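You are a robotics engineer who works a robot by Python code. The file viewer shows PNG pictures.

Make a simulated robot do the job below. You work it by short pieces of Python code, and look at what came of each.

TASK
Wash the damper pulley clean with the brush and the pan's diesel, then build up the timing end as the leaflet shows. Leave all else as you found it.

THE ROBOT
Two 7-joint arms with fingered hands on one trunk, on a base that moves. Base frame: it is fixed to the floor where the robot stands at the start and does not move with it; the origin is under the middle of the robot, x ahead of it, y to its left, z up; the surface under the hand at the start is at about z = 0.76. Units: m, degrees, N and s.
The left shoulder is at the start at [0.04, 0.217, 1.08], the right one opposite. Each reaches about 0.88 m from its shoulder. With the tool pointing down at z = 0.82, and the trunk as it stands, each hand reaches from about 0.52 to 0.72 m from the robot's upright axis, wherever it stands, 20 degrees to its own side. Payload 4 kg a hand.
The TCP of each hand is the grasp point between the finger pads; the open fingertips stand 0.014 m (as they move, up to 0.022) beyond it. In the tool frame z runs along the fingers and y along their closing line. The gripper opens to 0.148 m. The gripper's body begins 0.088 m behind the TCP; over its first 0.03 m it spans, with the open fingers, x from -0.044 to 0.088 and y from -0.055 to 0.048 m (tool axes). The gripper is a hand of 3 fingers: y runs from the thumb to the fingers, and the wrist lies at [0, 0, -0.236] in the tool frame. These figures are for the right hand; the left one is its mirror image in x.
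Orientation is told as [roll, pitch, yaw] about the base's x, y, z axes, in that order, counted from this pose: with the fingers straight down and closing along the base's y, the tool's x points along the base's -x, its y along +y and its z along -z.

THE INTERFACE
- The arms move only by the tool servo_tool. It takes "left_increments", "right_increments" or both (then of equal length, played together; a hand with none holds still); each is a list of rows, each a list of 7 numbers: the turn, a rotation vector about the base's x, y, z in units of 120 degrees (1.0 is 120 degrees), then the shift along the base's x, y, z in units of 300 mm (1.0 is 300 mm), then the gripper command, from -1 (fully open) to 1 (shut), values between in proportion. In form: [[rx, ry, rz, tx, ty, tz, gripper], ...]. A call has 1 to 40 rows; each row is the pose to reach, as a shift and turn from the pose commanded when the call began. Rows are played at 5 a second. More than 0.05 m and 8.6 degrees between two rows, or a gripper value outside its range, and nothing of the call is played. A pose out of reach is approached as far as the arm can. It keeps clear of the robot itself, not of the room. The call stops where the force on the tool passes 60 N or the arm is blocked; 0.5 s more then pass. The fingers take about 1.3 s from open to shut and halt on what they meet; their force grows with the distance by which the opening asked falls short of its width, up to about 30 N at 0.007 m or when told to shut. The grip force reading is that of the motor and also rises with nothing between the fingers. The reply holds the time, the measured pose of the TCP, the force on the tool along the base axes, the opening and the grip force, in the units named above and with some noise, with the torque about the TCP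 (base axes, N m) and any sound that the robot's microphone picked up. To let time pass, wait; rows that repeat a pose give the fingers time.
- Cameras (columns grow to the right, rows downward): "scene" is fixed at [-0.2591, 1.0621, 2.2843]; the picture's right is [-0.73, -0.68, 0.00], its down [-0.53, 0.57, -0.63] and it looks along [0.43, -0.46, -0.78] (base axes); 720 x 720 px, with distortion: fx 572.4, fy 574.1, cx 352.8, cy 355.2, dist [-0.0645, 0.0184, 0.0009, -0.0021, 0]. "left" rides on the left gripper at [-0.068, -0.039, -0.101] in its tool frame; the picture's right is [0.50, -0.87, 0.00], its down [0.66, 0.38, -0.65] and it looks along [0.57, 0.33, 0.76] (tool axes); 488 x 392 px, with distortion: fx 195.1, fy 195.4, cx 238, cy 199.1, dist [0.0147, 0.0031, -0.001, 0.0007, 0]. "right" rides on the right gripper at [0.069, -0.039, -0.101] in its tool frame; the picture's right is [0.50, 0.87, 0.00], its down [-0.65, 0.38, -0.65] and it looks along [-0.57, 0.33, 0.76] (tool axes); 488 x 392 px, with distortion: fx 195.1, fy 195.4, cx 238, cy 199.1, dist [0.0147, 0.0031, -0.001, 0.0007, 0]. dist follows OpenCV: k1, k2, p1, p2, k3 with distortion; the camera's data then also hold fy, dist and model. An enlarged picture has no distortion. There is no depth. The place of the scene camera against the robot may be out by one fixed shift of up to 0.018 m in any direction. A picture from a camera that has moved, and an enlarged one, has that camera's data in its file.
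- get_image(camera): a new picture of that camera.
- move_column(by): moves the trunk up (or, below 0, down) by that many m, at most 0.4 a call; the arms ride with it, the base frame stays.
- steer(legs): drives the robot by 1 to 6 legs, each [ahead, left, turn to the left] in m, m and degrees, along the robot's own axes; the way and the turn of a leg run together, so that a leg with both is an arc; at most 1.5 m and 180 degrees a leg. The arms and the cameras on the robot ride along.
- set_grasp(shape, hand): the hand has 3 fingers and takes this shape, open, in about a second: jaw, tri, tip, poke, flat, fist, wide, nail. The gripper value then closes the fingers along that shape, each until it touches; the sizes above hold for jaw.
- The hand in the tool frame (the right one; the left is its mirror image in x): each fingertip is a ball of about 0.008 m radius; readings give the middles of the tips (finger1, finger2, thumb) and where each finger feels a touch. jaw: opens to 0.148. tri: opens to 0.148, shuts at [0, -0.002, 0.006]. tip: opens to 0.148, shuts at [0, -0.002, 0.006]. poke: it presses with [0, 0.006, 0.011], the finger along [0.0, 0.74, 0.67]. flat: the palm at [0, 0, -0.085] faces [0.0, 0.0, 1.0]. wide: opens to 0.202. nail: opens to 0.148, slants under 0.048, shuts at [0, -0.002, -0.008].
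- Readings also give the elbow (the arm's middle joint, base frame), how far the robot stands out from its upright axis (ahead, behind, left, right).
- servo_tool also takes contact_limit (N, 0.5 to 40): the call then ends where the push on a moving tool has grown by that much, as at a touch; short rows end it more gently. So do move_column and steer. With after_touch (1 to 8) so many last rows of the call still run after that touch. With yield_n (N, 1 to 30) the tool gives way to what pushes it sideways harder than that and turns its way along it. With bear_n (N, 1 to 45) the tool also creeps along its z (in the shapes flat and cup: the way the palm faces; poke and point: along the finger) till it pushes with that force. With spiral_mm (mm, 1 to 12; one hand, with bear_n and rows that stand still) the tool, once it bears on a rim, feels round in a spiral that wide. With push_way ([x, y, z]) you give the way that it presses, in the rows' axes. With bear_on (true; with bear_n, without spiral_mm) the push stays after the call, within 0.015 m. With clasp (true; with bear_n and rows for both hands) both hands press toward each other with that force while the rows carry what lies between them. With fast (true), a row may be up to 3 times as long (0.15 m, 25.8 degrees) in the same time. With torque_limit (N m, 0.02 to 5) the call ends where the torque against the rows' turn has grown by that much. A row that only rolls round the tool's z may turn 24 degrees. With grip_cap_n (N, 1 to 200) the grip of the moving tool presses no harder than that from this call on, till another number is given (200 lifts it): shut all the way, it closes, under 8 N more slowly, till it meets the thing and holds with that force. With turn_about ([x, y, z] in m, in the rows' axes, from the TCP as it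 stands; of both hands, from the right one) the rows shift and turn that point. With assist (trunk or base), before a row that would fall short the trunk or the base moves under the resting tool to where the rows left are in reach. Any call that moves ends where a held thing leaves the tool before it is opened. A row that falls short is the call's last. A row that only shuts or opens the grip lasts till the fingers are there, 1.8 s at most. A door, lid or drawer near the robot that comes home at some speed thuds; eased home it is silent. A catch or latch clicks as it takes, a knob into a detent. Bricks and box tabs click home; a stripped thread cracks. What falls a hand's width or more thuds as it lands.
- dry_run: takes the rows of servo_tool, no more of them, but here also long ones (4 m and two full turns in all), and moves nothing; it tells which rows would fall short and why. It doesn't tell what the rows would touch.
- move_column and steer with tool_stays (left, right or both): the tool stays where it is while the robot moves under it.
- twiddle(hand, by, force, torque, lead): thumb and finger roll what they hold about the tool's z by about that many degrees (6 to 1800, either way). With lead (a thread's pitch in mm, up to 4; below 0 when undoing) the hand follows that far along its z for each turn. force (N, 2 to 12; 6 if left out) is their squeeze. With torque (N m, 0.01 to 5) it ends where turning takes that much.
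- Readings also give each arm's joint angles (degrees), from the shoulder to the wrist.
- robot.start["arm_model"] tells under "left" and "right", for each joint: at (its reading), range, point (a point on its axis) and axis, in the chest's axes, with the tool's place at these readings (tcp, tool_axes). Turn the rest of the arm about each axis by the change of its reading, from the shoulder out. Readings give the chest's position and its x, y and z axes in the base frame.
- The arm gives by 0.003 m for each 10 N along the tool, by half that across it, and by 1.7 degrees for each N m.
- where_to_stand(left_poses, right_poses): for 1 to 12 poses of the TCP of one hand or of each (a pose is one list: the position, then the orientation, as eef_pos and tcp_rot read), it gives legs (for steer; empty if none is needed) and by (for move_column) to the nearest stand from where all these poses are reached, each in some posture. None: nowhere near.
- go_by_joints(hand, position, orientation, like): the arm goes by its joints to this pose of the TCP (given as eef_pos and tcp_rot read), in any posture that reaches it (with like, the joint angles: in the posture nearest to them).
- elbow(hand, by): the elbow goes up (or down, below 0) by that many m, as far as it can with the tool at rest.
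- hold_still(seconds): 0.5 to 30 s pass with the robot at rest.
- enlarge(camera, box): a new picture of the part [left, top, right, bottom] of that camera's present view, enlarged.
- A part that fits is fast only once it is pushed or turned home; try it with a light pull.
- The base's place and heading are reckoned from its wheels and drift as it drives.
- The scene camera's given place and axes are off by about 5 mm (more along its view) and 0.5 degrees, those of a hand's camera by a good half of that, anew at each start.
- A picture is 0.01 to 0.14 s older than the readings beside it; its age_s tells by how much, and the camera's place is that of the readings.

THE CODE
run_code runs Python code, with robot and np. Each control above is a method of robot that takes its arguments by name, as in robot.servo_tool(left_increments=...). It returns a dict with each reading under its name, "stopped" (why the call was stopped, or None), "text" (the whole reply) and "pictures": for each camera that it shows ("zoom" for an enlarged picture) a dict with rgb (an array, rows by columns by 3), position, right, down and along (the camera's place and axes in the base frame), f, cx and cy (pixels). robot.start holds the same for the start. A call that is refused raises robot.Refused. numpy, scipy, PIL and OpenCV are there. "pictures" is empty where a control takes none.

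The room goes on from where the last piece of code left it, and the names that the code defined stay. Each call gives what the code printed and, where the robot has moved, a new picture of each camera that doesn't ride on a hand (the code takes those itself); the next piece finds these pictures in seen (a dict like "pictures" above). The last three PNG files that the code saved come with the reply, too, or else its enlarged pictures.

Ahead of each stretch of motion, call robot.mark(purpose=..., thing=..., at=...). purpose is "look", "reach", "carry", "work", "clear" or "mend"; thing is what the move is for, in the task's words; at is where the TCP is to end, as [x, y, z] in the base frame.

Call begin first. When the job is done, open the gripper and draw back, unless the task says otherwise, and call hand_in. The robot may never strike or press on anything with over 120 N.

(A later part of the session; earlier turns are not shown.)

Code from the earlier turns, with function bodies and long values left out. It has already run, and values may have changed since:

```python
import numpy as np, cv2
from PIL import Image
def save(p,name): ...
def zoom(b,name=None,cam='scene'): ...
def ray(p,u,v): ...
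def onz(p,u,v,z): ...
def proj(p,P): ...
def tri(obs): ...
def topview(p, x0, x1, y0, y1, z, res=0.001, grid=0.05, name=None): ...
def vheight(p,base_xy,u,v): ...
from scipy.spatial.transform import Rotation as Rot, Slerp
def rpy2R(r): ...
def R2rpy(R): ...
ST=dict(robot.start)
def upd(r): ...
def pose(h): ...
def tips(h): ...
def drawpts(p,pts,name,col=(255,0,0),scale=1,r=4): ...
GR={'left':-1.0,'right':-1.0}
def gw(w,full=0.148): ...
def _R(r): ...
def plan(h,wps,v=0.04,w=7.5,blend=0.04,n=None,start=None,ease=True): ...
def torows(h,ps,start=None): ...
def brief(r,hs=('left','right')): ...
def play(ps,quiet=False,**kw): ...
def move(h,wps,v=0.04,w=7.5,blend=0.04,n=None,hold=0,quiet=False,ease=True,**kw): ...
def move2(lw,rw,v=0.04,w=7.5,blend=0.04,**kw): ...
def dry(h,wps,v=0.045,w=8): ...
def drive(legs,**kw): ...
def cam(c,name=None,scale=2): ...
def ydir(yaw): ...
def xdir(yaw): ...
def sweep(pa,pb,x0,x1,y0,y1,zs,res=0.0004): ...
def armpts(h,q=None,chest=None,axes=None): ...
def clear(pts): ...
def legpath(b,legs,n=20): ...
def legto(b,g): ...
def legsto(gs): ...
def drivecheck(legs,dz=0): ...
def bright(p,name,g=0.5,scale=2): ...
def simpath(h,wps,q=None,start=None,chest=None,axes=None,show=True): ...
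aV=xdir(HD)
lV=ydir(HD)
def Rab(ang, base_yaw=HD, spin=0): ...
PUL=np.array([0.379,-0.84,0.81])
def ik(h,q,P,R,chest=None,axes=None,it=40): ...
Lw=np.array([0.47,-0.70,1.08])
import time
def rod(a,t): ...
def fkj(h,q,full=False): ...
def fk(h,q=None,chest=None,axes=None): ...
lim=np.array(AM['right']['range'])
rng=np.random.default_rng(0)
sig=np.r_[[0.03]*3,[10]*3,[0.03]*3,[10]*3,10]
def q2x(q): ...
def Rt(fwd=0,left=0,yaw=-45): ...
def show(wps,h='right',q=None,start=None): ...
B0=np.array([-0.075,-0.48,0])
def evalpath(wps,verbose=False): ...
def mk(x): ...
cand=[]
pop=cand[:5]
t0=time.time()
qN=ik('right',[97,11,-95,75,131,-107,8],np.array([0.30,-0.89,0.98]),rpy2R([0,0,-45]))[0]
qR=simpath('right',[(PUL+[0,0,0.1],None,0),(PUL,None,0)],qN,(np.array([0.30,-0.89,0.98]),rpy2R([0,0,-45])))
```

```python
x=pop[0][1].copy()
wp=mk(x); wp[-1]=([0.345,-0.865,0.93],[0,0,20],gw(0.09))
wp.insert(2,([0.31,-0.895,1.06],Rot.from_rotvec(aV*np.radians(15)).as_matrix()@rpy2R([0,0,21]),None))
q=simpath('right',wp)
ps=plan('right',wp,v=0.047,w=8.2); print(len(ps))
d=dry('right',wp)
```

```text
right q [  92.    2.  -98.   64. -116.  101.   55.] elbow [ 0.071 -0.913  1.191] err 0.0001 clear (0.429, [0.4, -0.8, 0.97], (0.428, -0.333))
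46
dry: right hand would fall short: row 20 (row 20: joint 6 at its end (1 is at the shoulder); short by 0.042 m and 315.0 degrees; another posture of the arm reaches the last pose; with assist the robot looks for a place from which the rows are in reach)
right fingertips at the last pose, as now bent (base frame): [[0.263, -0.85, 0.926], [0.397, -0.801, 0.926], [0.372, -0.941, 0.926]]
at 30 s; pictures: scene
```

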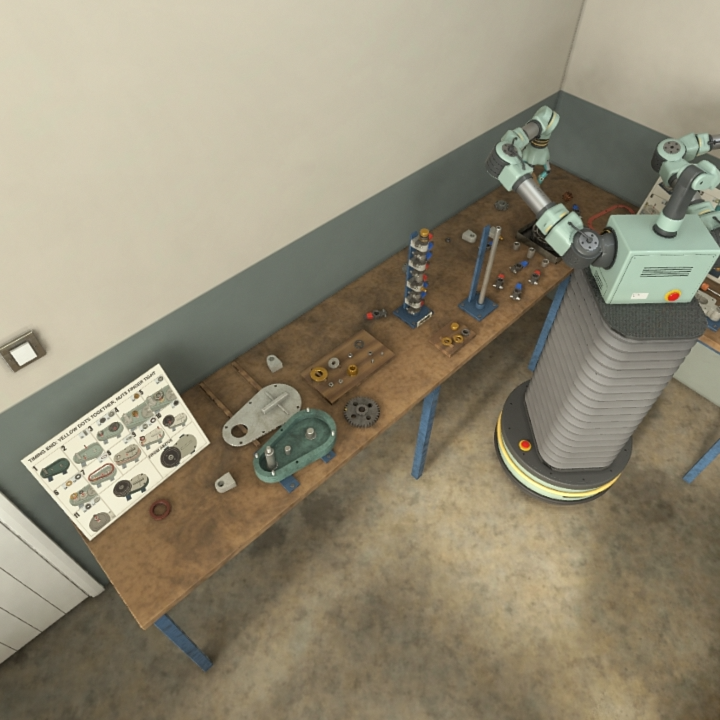

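```python
def torows(h,ps,start=None):
    P0,Rs=start if start is not None else pose(h); out=[]; prev=np.zeros(3)
    for P,R,g in ps:
        v=np.degrees(Rot.from_matrix(R@Rs.T).as_rotvec()); n=np.linalg.norm(v)
        if n>1e-6:
            v2=v-360*v/n
            if np.linalg.norm(v2-prev)<np.linalg.norm(v-prev): v=v2
        prev=v; out.append([*map(float,v/120),*map(float,(P-P0)/0.3),float(np.clip(g,-1,1))])
    return out
def play(ps,quiet=False,**kw):
    n=max(len(v) for v in ps.values())
    ps={h:v+[v[-1]]*(n-len(v)) for h,v in ps.items()}
    i=0
    while i<n:
        m=n-i if n-i<=40 else (40 if n-i>48 else (n-i)//2)
        for h,v in ps.items():
            for k,row in enumerate(torows(h,v[i:i+m])):
                if np.linalg.norm(row[:3])*120>172: m=min(m,k); break
        a={h+'_increments':torows(h,v[i:i+m]) for h,v in ps.items()}
        r=upd(robot.servo_tool(**a,**kw))
        for h,v in ps.items(): GR[h]=float(v[i+m-1][2])
        i+=m
        if r['stopped']: break
    if not quiet: brief(r,tuple(ps))
    return r
d=dry('right',wp)
print([round(np.linalg.norm(r[:3])*120) for r in torows('right',ps)])
```

```text
dry: every row is in reach
right fingertips at the last pose, as now bent (base frame): [[0.263, -0.85, 0.926], [0.397, -0.801, 0.926], [0.372, -0.941, 0.926]]
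[4, 12, 20, 28, 36, 44, 52, 60, 68, 76, 84, 92, 100, 108, 116, 124, 132, 140, 148, 156, 164, 172, 180, 187, 195, 203, 211, 219, 227, 234, 240, 246, 252, 258, 264, 269, 274, 279, 283, 287, 290, 292, 293, 294, 294, 295]
at 30 s; pictures: scene
```

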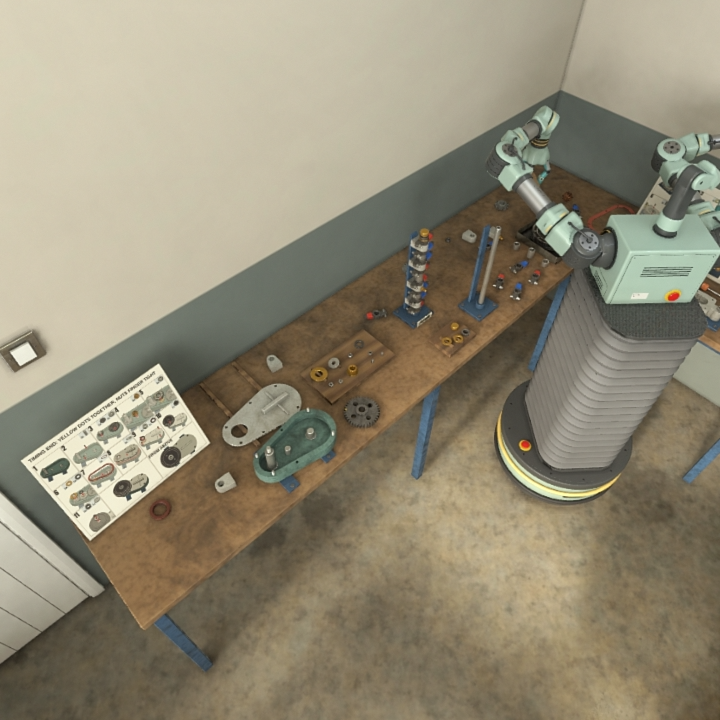

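```python
def play(ps,quiet=False,**kw):
    n=max(len(v) for v in ps.values())
    ps={h:v+[v[-1]]*(n-len(v)) for h,v in ps.items()}
    i=0
    while i<n:
        m=n-i if n-i<=40 else (40 if n-i>48 else (n-i)//2)
        for h,v in ps.items():
            rw=np.array(torows(h,v[i:i+m]))
            for k in range(1,len(rw)):
                if np.linalg.norm(rw[k,:3])*120>172 or (not kw.get('fast') and 8.57<np.linalg.norm(rw[k,:3]-rw[k-1,:3])*120 and np.linalg.norm(rw[k,:3])*120>60): m=min(m,k); break
        a={h+'_increments':torows(h,v[i:i+m]) for h,v in ps.items()}
        r=upd(robot.servo_tool(**a,**kw))
        for h,v in ps.items(): GR[h]=float(v[i+m-1][2])
        i+=m
        if r['stopped']: break
    if not quiet: brief(r,tuple(ps))
    return r
ps=plan('right',wp,v=0.046,w=7.9)
r=play({'right':ps})
print(ST['right_elbow'],ST['right_joint angles'])
pR=cam('right','a')
```

```text
t=42.8 stop=None
 right P=[0.3482, -0.864, 0.929] rot=[0.4, 0.0, 19.8] F=[-0.6, -0.3, -0.7] T=[0.0, 0.0, -0.01] w=0.0922 gf=2.7
 | left_touch: [[-0.0038, 0.0098, 0.0001], [0.0048, 0.0088, 0.0007], [-0.0001, -0.028, 0.0053]]
 | right joints allow a turn about the tool's z of: [140.0, -230.0]
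[0.068, -0.9139, 1.1974] [93.4, 2.1, -98.7, 64.4, -114.1, 100.6, 55.4]
at 43 s; pictures: scene, a.png
```

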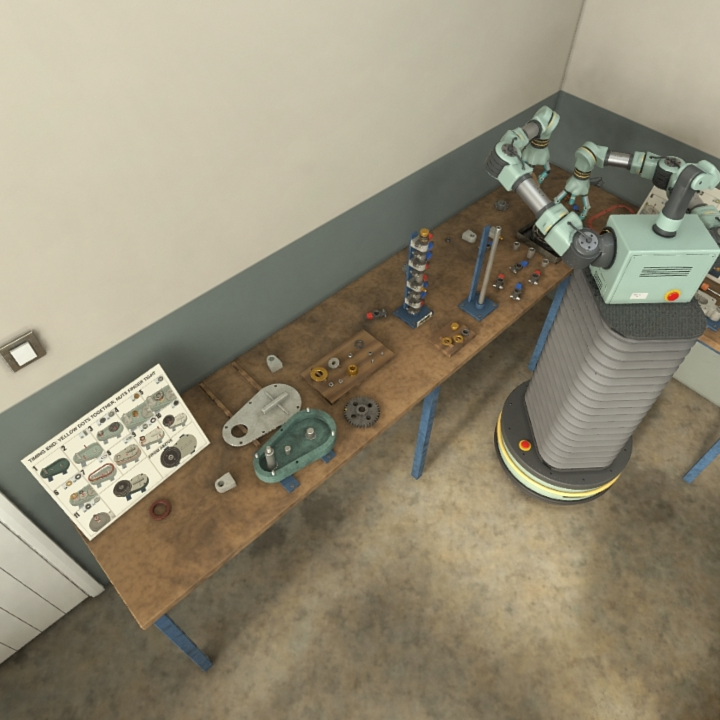

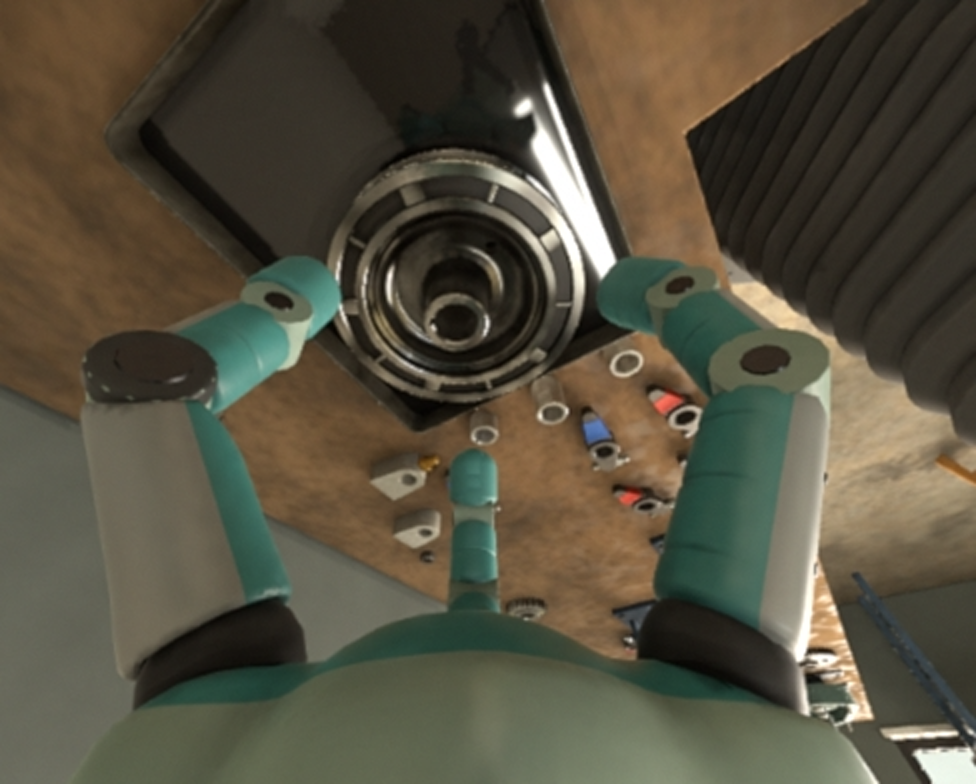

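```python
zP1=zoom([150,68,310,208],None,'right'); bright(zP1,'a',0.65,2)
for z,n in ((0.807,'b'),(0.828,'c')):
    im=topview(zP1,0.28,0.49,-0.95,-0.74,z,0.00025,0.01,n)
```

```text
at 43 s; pictures: a.png, b.png, c.png
```

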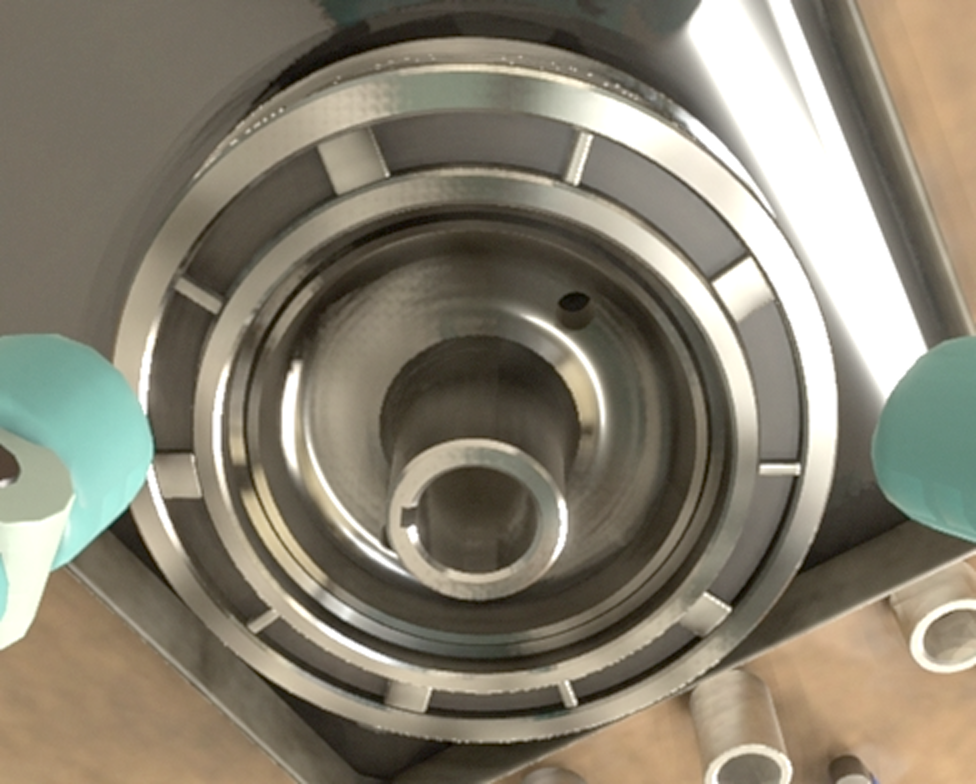

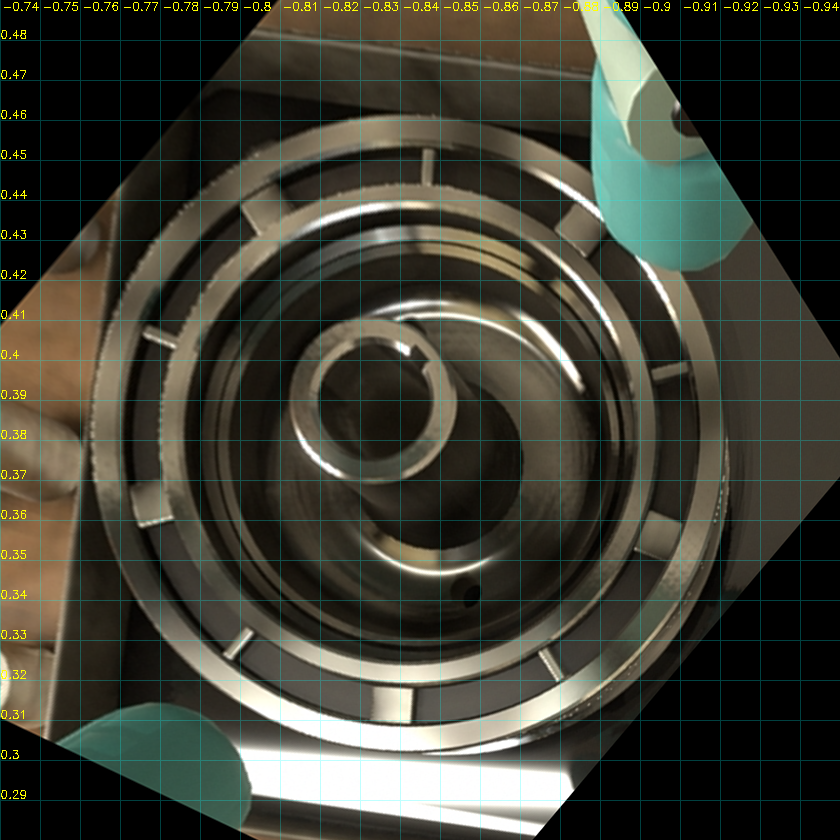

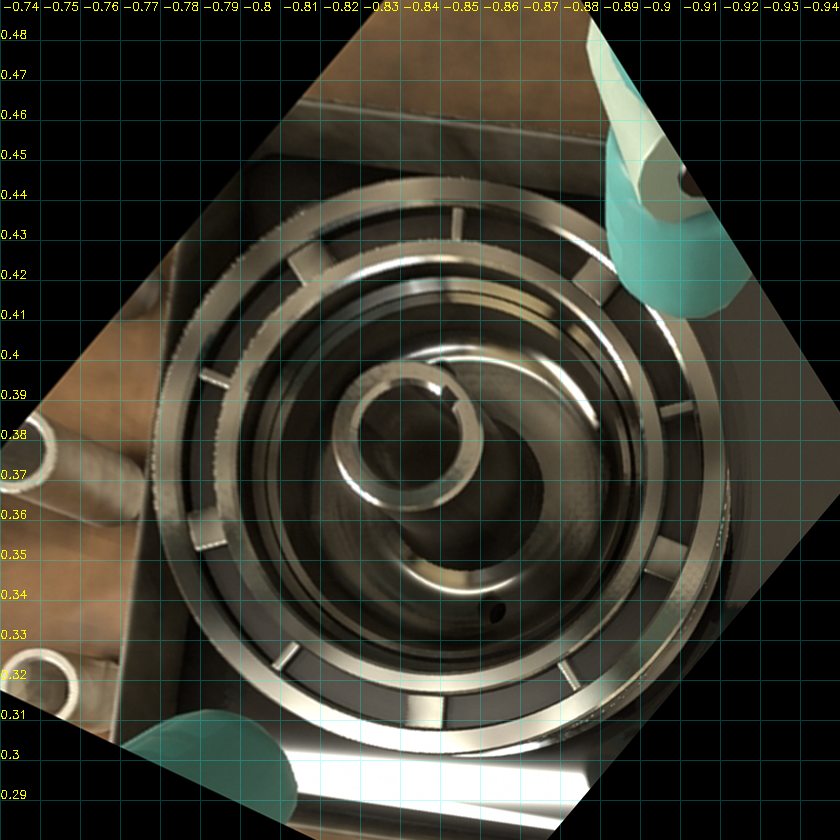

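```python
HUB=np.array([0.3815,-0.8418,0.810])
r=move('right',[(HUB+[0,0,0.05],[0,0,20],gw(0.056)),(HUB+[0,0,0.025],None,gw(0.054))],v=0.03)
zP2=zoom([130,90,350,290],'a','right')
print(ST['right_fingertips'])
topview(zP2,0.33,0.43,-0.89,-0.79,0.827,0.00015,0.01,'b');
```

```text
t=45.0 stop=None
 right P=[0.3797, -0.8419, 0.8366] rot=[0.0, -0.2, 19.9] F=[-0.2, 0.5, 0.2] T=[0.01, 0.01, 0.0] w=0.0517 gf=0.0
 | left_touch: [[-0.0044, 0.0088, -0.0005], [0.0041, 0.009, -0.0001], [0.0002, -0.0289, 0.0049]]
 | right joints allow a turn about the tool's z of: [130.0, -220.0]
[[0.0299, 0.0169, 0.0058], [-0.03, 0.0176, 0.0059], [0.0003, -0.0356, 0.006]]
at 45 s; pictures: scene, a.png, b.png
```

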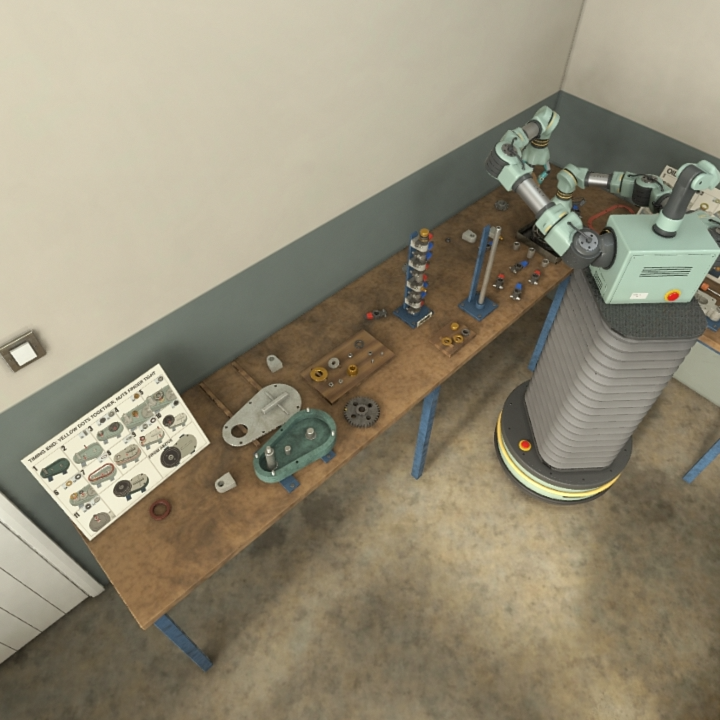

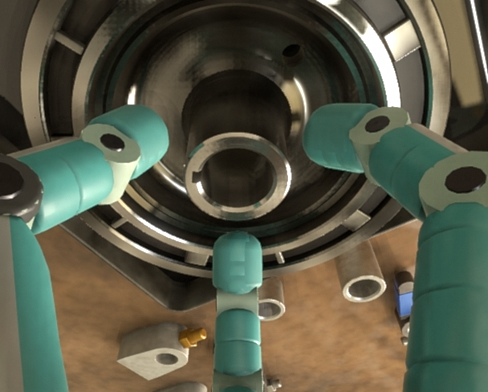

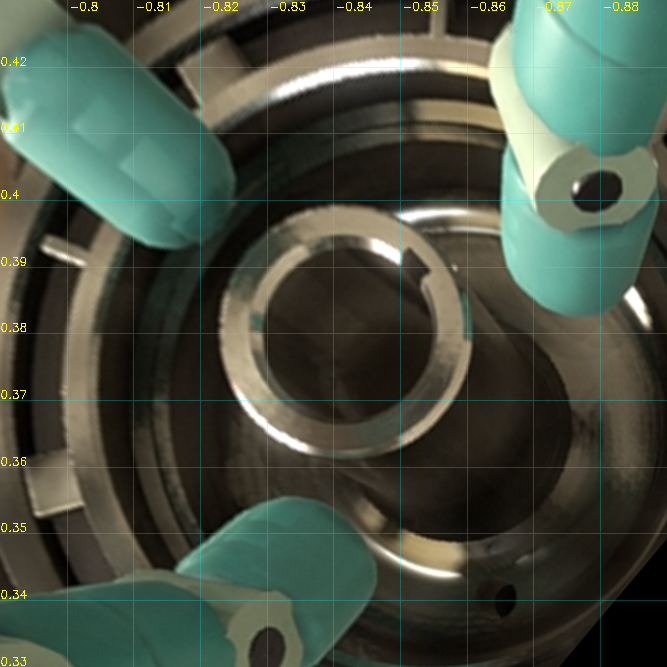

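```python
r=move('right',[([0.3803,-0.8418,0.811],None,None)],v=0.01,contact_limit=5)
r=move('right',[(None,None,1.0)],n=1,hold=1,grip_cap_n=200)
print(ST['right_fingertips'])
PUL_HOME=pose('right')
robot.mark(purpose='carry',thing='damper pulley',at=[0.38,-0.842,0.85])
r=move('right',[(pose('right')[0]+[0,0,0.035],None,None)],v=0.012,hold=2)
print(ST['right_fingertips'])
zP3=zoom([130,90,350,290],'a','right')
```

```text
t=46.8 stop=None
 right P=[0.3803, -0.8423, 0.8101] rot=[0.0, -0.2, 19.9] F=[-0.8, -0.7, 0.5] T=[0.04, -0.05, 0.01] w=0.0514 gf=0.1
 | left_touch: [[-0.0047, 0.0089, -0.0013], [0.0038, 0.0091, 0.0003], [0.0004, -0.0281, 0.0052]]
 | right_touch: [-, [-0.0439, 0.0263, -0.0001], -]
 | right joints allow a turn about the tool's z of: [130.0, -220.0]
t=48.4 stop=None
 right P=[0.3804, -0.8418, 0.8102] rot=[0.0, -0.2, 19.8] F=[-0.3, -1.1, 1.2] T=[-0.02, -0.01, 0.0] w=0.0312 gf=20.8
 | left_mean force: [-0.13, 0.03, -0.68]
 | left_touch: [[-0.0038, 0.0096, 0.0], [0.0039, 0.0091, -0.0002], [0.0003, -0.0278, 0.0051]]
 | right_mean force: [-0.06, -0.6, 0.0]
 | right_touch: [[0.0188, 0.0114, 0.0063], [-0.0157, 0.0096, 0.0061], [0.0, -0.0178, 0.0063]]
 | right joints allow a turn about the tool's z of: [130.0, -220.0]
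[[0.0222, 0.0122, 0.0057], [-0.019, 0.0112, 0.0058], [-0.0002, -0.0215, 0.0062]]
t=50.6 stop=None
 right P=[0.3815, -0.8421, 0.8447] rot=[0.0, -0.2, 19.9] F=[-0.6, -0.2, -22.1] T=[-0.03, -0.03, 0.03] w=0.0298 gf=30.9
 | left_mean force: [0.02, 0.1, -0.32]
 | left_touch: [[-0.0038, 0.0091, -0.0003], [0.0044, 0.009, -0.0002], [-0.0005, -0.028, 0.0048]]
 | right_mean force: [0.21, -0.04, -22.56]
 | right_touch: [[0.0179, 0.0123, 0.0063], [-0.0153, 0.0108, 0.006], [0.0002, -0.0164, 0.0052]]
 | right joints allow a turn about the tool's z of: [130.0, -220.0]
[[0.0221, 0.014, 0.0064], [-0.0205, 0.0111, 0.0062], [-0.0002, -0.0215, 0.0062]]
at 51 s; pictures: scene, a.png
```

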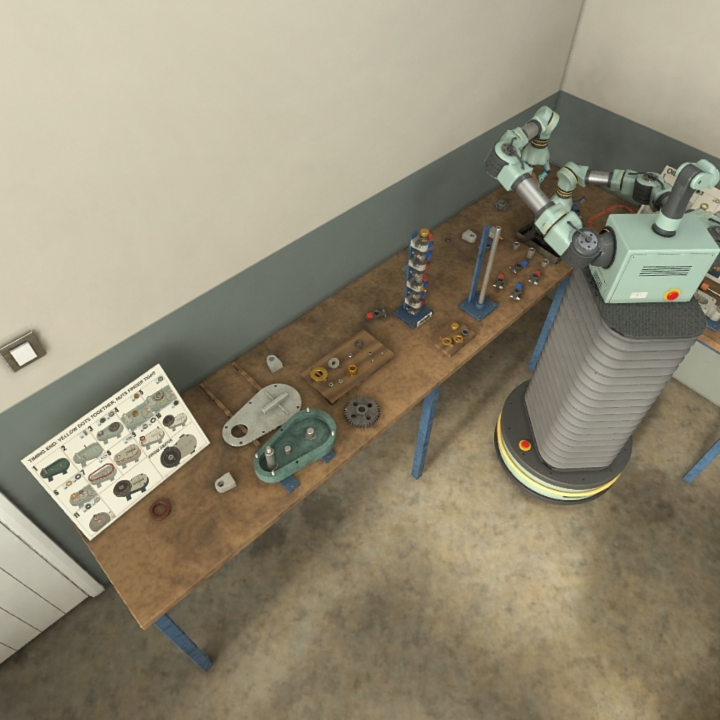

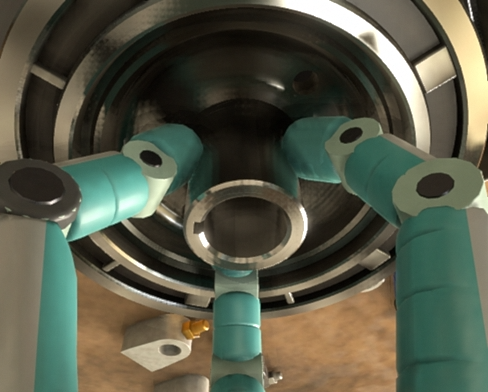

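```python
def toolcam(p,h):
    """the same picture with its camera given in the tool frame"""
    P,R=pose(h); q=dict(p)
    q['position']=R.T@(np.array(p['position'])-P)
    for k in('right','down','along'): q[k]=R.T@np.array(p[k])
    return q
from scipy.optimize import least_squares
def circ_pts(c,n,r,N=72):
    n=np.array(n,float);n/=np.linalg.norm(n); a=np.cross(n,[1,0,0]) if abs(n[0])<0.9 else np.cross(n,[0,1,0]); a/=np.linalg.norm(a); b=np.cross(n,a)
    t=np.linspace(0,2*np.pi,N,endpoint=False); return np.array(c)+r*(np.outer(np.cos(t),a)+np.outer(np.sin(t),b))
def overlay(p,curves,name,scale=2,g=1.0):
    im=np.ascontiguousarray(p['rgb']).astype(np.uint8)
    if g!=1: im=((im/255.)**g*255).astype(np.uint8)
    im=cv2.resize(im,None,fx=scale,fy=scale,interpolation=cv2.INTER_CUBIC)
    cols=[(255,0,0),(0,255,0),(0,128,255),(255,255,0),(255,0,255),(0,255,255)]
    for i,c in enumerate(curves):
        for u,v in proj(p,np.array(c).reshape(-1,3)):
            if abs(u)<5000 and abs(v)<5000: cv2.circle(im,(int(round(((u+.5)*scale-.5)*16)),int(round(((v+.5)*scale-.5)*16))),16,cols[i%6],-1,cv2.LINE_AA,4)
    Image.fromarray(im).save(name+'.png')
tP3=toolcam(zP3,'right'); print(tP3['position'])
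for z in (-0.017,-0.014,-0.011):
    pts=np.array([onz(tP3,u,v,z) for u,v in [(186,222),(308,222),(247,180),(247,268)]]); print(z,pts.mean(0).round(4),np.linalg.norm(pts[0]-pts[1]).round(4),np.linalg.norm(pts[2]-pts[3]).round(4))
overlay(tP3,[circ_pts([0,0.002,-0.017],[0,0,1],0.01875),circ_pts([0,0.002,0.004],[0,0,1],0.079,180),circ_pts([0,0.002,0.004],[0,0,1],0.062,180)],'a',g=0.7)
```

```text
[ 0.06741581 -0.04002247 -0.10143594]
-0.017 [ 0.0013  0.0006 -0.017 ] 0.0361 0.0357
-0.014 [-0.001  0.002 -0.014] 0.0374 0.037
-0.011 [-0.0034  0.0035 -0.011 ] 0.0387 0.0383
at 51 s; pictures: a.png
```

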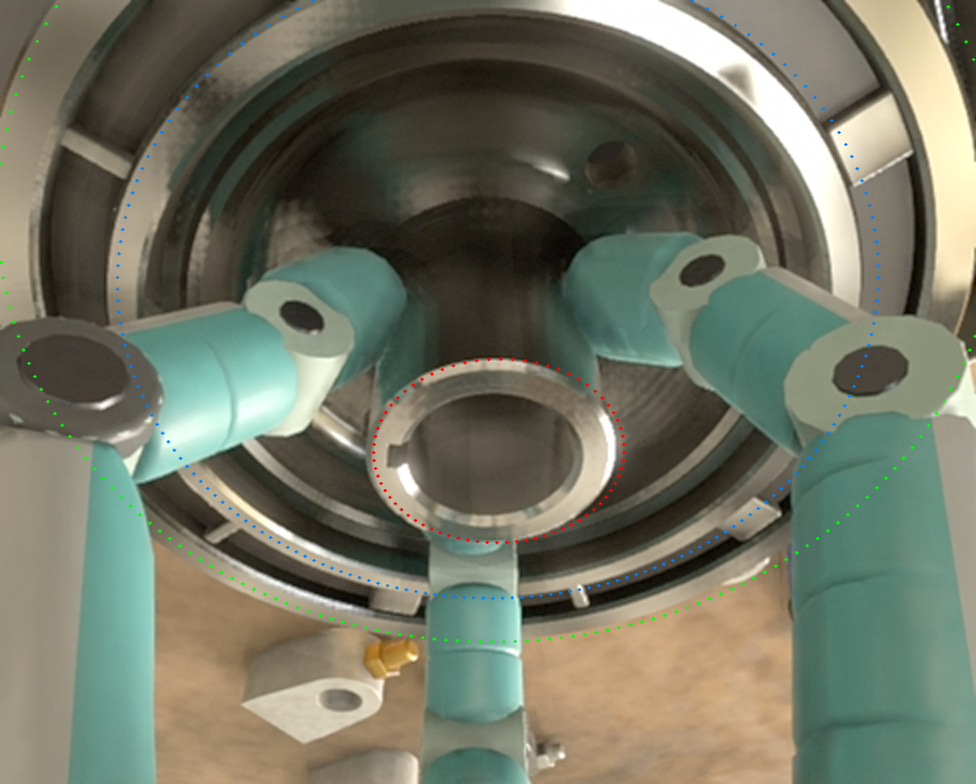

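```python
def Rp(ang): return Rot.from_rotvec(aV*np.radians(ang)).as_matrix()@rpy2R([0,0,20])
wpA=[([0.365,-0.865,0.875],Rp(25),None),([0.35,-0.885,0.905],Rp(60),None)]
wpB=[([0.335,-0.90,0.96],Rp(90),None),([0.305,-0.925,1.12],Rp(128),None)]
q=simpath('right',wpA+wpB); print(fk('right',q)[0].round(3))
dry('right',wpA+wpB)
robot.mark(purpose='work',thing='damper pulley',at=[0.305,-0.925,1.12])
r=move('right',wpA,v=0.02,w=5,hold=1)
print(ST['right_fingertips'])
zP4=zoom([130,90,350,290],None,'right'); tP4=toolcam(zP4,'right')
overlay(tP4,[circ_pts([-0.001,0.002,-0.014],[0,0,1],0.01875),circ_pts([-0.001,0.002,0.007],[0,0,1],0.079,180),circ_pts([-0.001,0.002,0.007],[0,0,1],0.062,180)],'a',g=0.7)
pL=cam('left','b')
```

```text
right q [ 45.  16. -29.  65. -46.  82.  -0.] elbow [-0.066 -0.916  0.946] err 0.0001 clear (0.442, [0.38, -0.85, 0.94], (0.428, -0.333))
[[-0.144 -0.614  1.179]
 [-0.194 -0.664  1.179]
 [-0.163 -0.738  1.104]
 [-0.066 -0.916  0.946]
 [ 0.009 -0.972  0.938]
 [ 0.174 -1.056  0.975]
 [ 0.204 -1.026  1.009]
 [ 0.305 -0.925  1.12 ]]
dry: every row is in reach
right fingertips at the last pose, as now bent (base frame): [[0.299, -0.899, 1.113], [0.297, -0.93, 1.142], [0.326, -0.931, 1.117]]
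t=54.9 stop=None
 right P=[0.3501, -0.8844, 0.9058] rot=[35.9, -51.7, 2.3] F=[-0.3, 0.3, -22.8] T=[-0.16, 0.18, 0.01] w=0.0290 gf=30.0
 | left_touch: [[-0.004, 0.0091, 0.0004], [0.0041, 0.0083, 0.0001], [-0.0004, -0.0285, 0.005]]
 | right_touch: [[0.0342, -0.0032, 0.0043], [-0.0022, 0.0086, 0.0012], [0.0029, -0.0169, 0.0046]]
 | right joints allow a turn about the tool's z of: [140.0, -200.0]
[[0.0377, -0.0018, 0.0044], [-0.0058, 0.012, 0.0027], [-0.0008, -0.0202, 0.0054]]
at 55 s; pictures: scene, a.png, b.png
```

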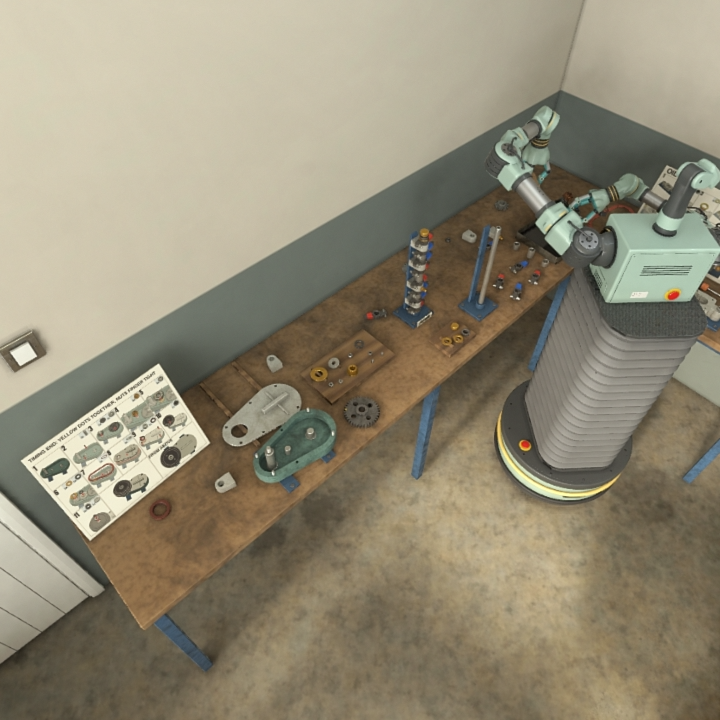

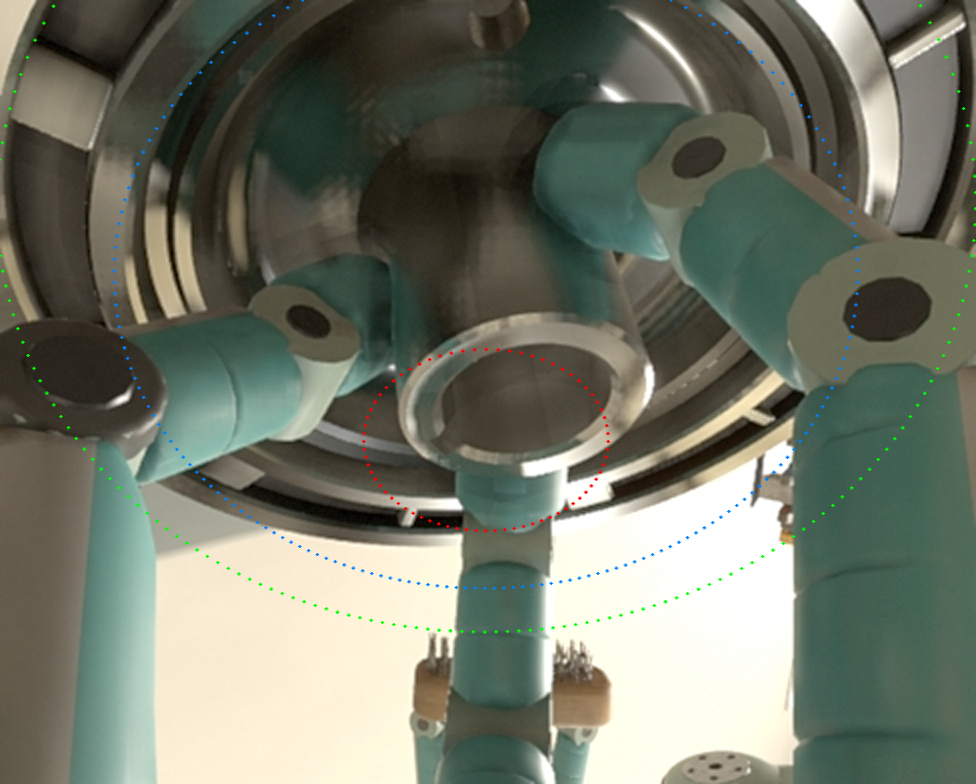

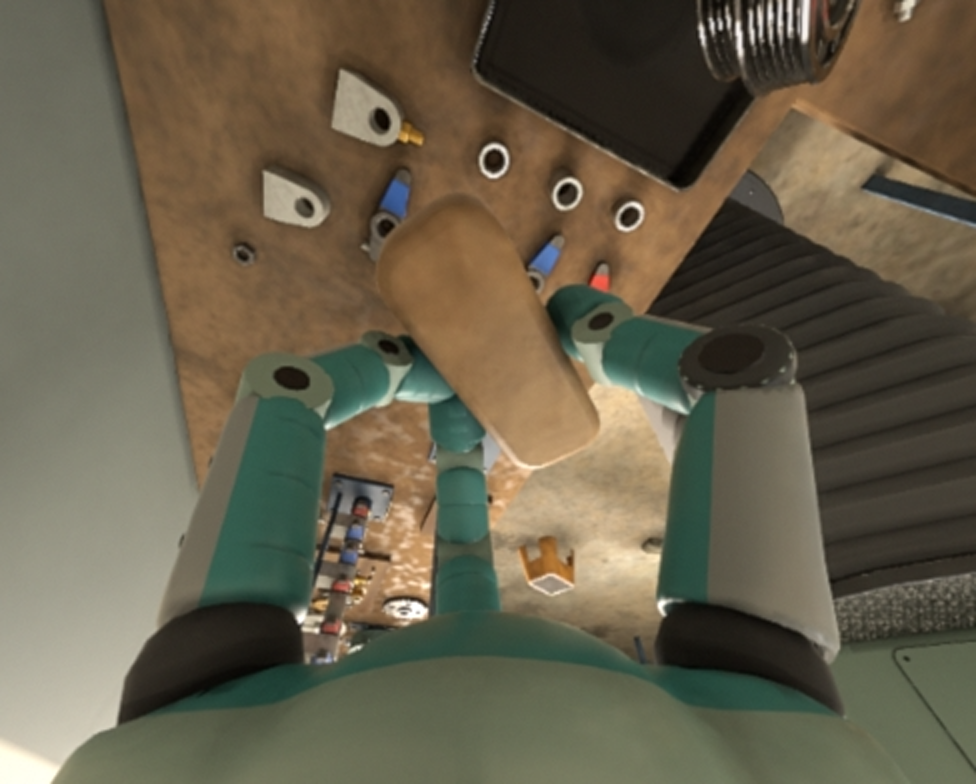

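```python
bright(zoom([520,170,610,260]),'a',0.7,1); bright(zoom([330,0,440,70],None,'left'),'b',0.7,2); pR=cam('right','c')
```

```text
at 55 s; pictures: a.png, b.png, c.png
```

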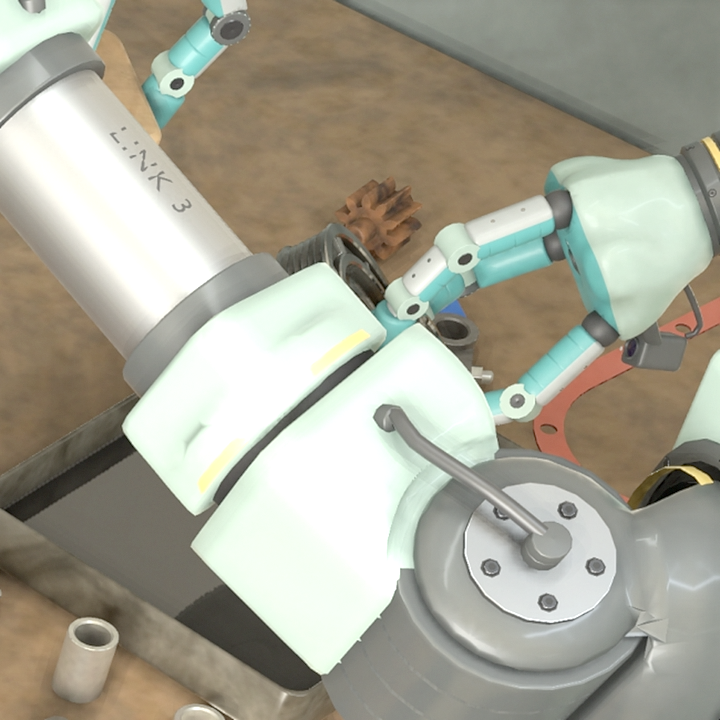

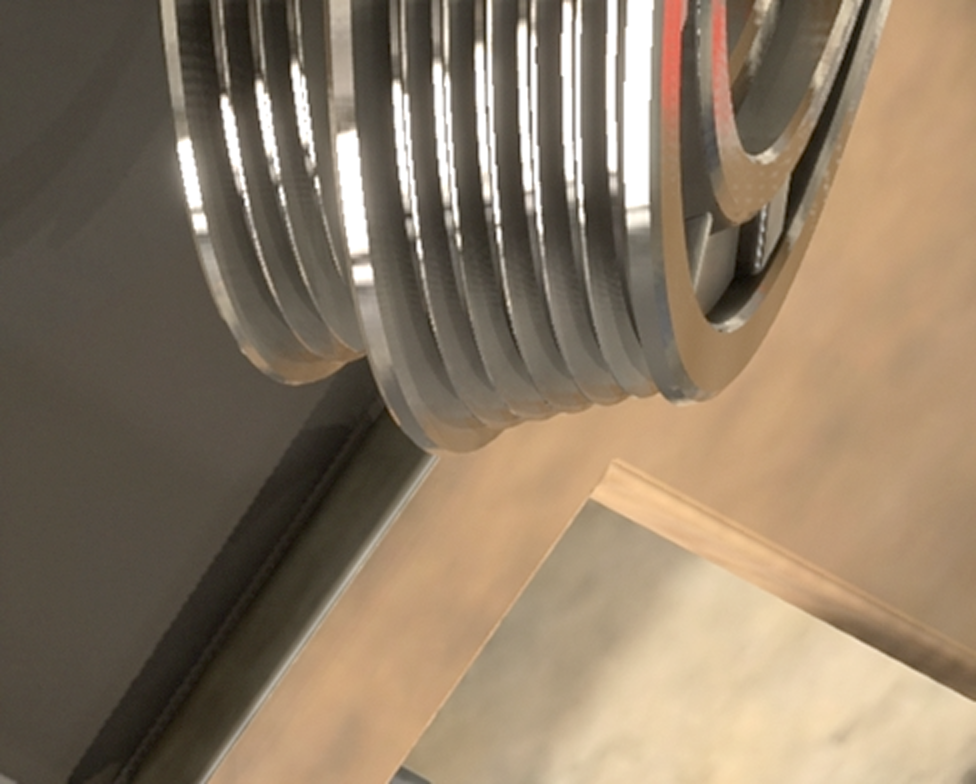

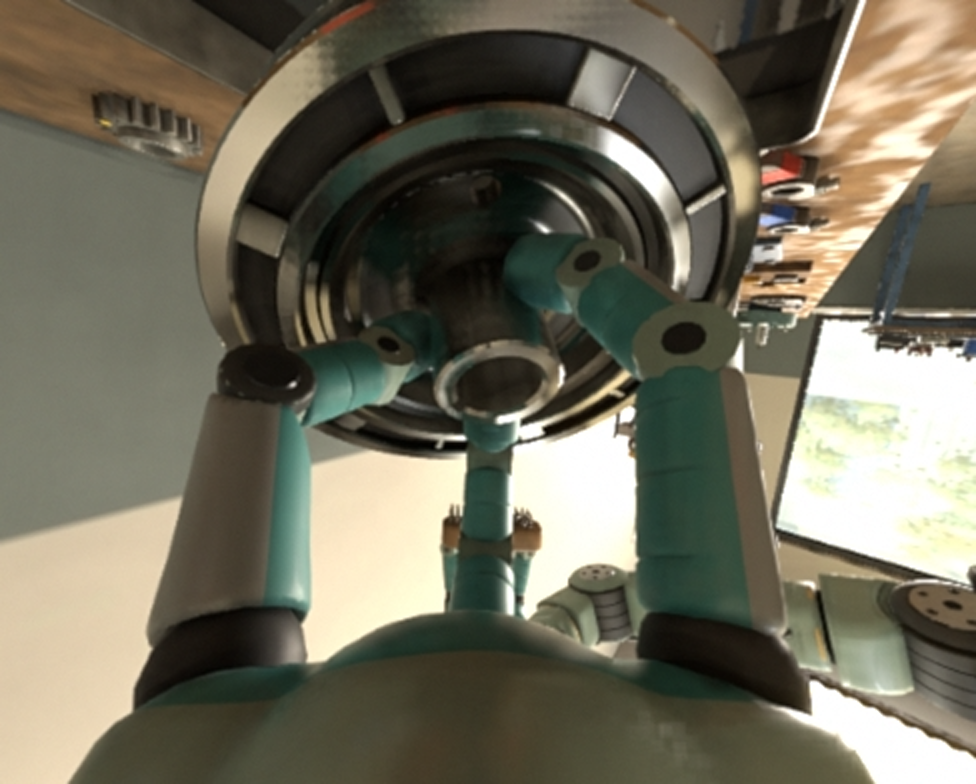

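```python
def s2(u,v,s=2): return ((u+.5)/s-.5,(v+.5)/s-.5)
def nvec(a,b): n=np.array([a,b,1.]); return n/np.linalg.norm(n)
def fit_circles(obs,x0,free_tilt=True):
    """obs: list of (pic,u,v,radius,axial offset); x = centre(3), tilt a,b"""
    rs=[(ray(p,u,v),r,o) for p,u,v,r,o in obs]
    def res(x):
        n=nvec(*x[3:5]) if free_tilt else nvec(*x0[3:5]); out=[]
        for (O,d),r,o in rs:
            c=x[:3]+o*n; X=O+d*((c-O)@n)/(d@n); out.append(np.linalg.norm(X-c)-r)
        return np.array(out)
    s=least_squares(res,np.array(x0,float),loss='soft_l1',f_scale=0.0005); return s.x,res(s.x)
tR=toolcam(pR,'right')
obs=[(tP4,*s2(u,v),0.01875,0) for u,v in [(399,402),(655,378),(520,313),(525,478),(440,338),(620,335),(430,450),(620,440)]]
obs+=[(tR,*s2(u,v),0.079,0.021) for u,v in [(197,250),(228,135),(300,60),(700,50),(755,170),(480,457),(370,440),(590,437)]]
obs+=[(tP4,*s2(u,v),0.062,0.021) for u,v in [(90,190),(898,170)]]
x,e=fit_circles(obs,[0.015,0,-0.014,0,0]); print(x.round(4),e.round(4))
n=nvec(*x[3:5]); P,R=pose('right'); Cw=P+R@x[:3]; nw=R@n; print('hub end',Cw,'axis',nw,'tilt from down',np.degrees(np.arccos(-nw[2])))
PIN=(x[:3].copy(),n.copy())
overlay(tR,[circ_pts(x[:3],n,0.01875),circ_pts(x[:3]+0.021*n,n,0.079,180),circ_pts(x[:3]+0.021*n,n,0.062,180)],'a',g=0.7)
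zL=zoom([330,0,440,70],None,'left')
overlay(zL,[circ_pts(Cw+0.021*nw,nw,0.079,360),circ_pts(Cw+0.049*nw,nw,0.079,360),circ_pts(Cw+0.064*nw,nw,0.069,360)],'b',g=0.7)
```

```text
[ 0.0082  0.0029 -0.0125  0.1505 -0.149 ] [-0.0006  0.001   0.0002  0.0009  0.      0.0003 -0.0011  0.0002  0.0031
  0.001  -0.0004 -0.0003 -0.0026 -0.0003 -0.0005  0.0011  0.002  -0.0021]
hub end [ 0.33590795 -0.89000424  0.9066754 ] axis [ 0.57894095  0.47921988 -0.65967847] tilt from down 48.724644498907224
at 55 s; pictures: a.png, b.png
```

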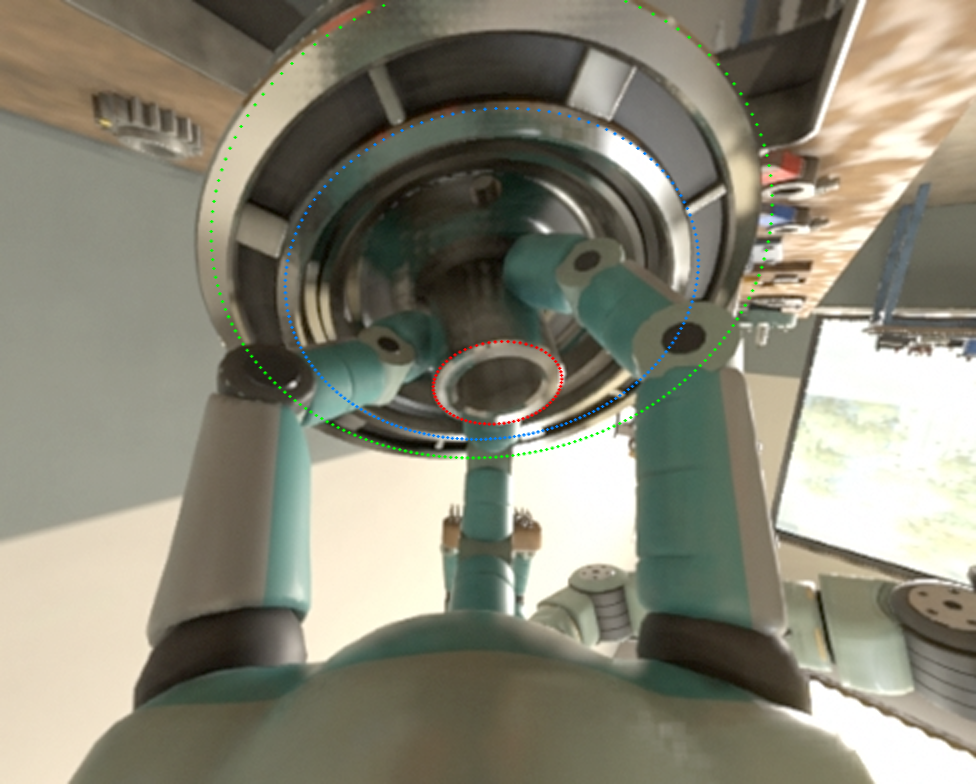

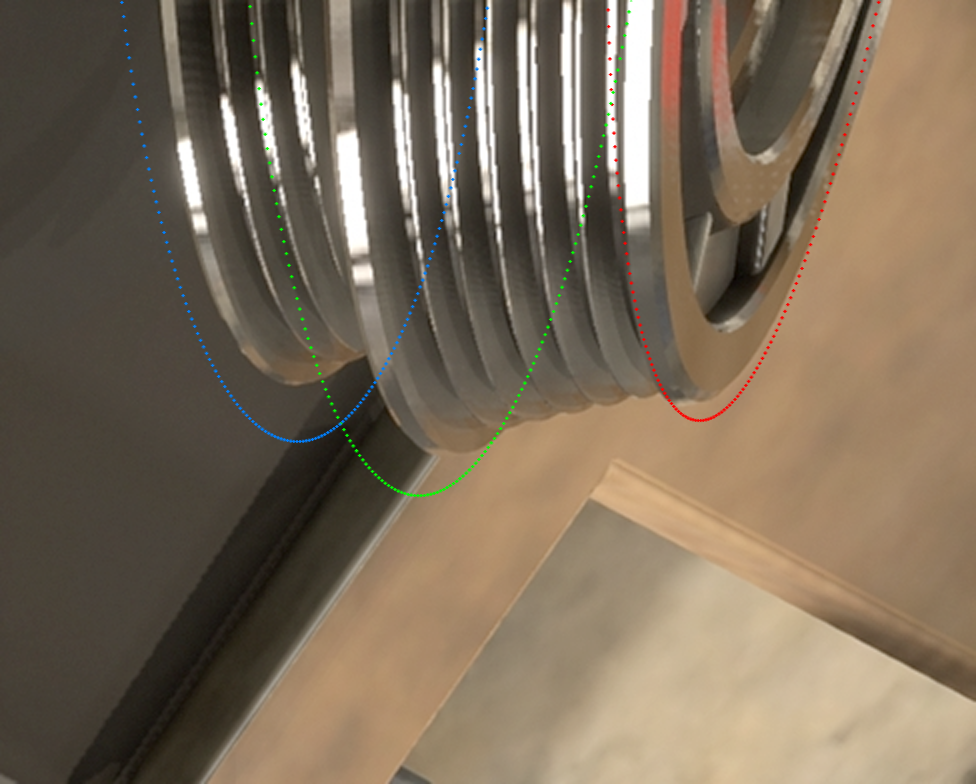

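```python
def Rp(ang,yaw=-85): return Rot.from_rotvec(aV*np.radians(ang)).as_matrix()@rpy2R([0,0,yaw])
wp=[([0.366,-0.868,0.875],Rp(25,20),None),([0.374,-0.86,0.848],Rp(6,0),None),([0.376,-0.858,0.84],Rp(0,-85),None)]
simpath('right',wp); dry('right',wp)
robot.mark(purpose='mend',thing='damper pulley',at=[0.376,-0.858,0.84])
r=move('right',wp,v=0.02,w=6.5,hold=1)
print(ST['right_fingertips'],ST['right_joint angles'])
zP4=zoom([110,70,370,290],None,'right'); tP4=toolcam(zP4,'right')
overlay(tP4,[circ_pts([-0.001,0.002,-0.014],[0,0,1],0.01875),circ_pts([-0.001,0.002,0.007],[0,0,1],0.079,180),circ_pts([-0.001,0.002,0.007],[0,0,1],0.062,180)],'a',g=0.7)
```

```text
right q [  78.   -6.  -87.   48. -134.  102.  152.] elbow [ 0.098 -0.869  1.106] err 0.0000 clear (0.415, [0.33, -0.79, 0.94], (0.428, -0.333))
dry: every row is in reach
right fingertips at the last pose, as now bent (base frame): [[0.37, -0.82, 0.835], [0.388, -0.863, 0.838], [0.356, -0.86, 0.835]]
t=56.2 stop=stopped in row 5 (right hand): the held thing left the tool; the commanded pose is now the measured one
 right P=[0.3546, -0.8767, 0.9076] rot=[26.0, -43.3, 9.8] F=[0.5, 0.6, 1.4] T=[-0.04, -0.02, 0.03] w=0.0027 gf=29.7
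 | left_touch: [[-0.005, 0.0085, 0.0003], [0.004, 0.0091, -0.0003], [-0.0001, -0.0279, 0.0053]]
 | right joints allow a turn about the tool's z of: [130.0, -210.0]
 | stopped in row 5 (right hand): the held thing left the tool; the commanded pose is now the measured one
[[0.0103, -0.0059, -0.0001], [0.0077, 0.0057, -0.005], [-0.0004, -0.0012, 0.0002]] [66.2, 22.4, -67.3, 73.4, -97.9, 72.8, 41.5]
at 57 s; pictures: scene, a.png
```

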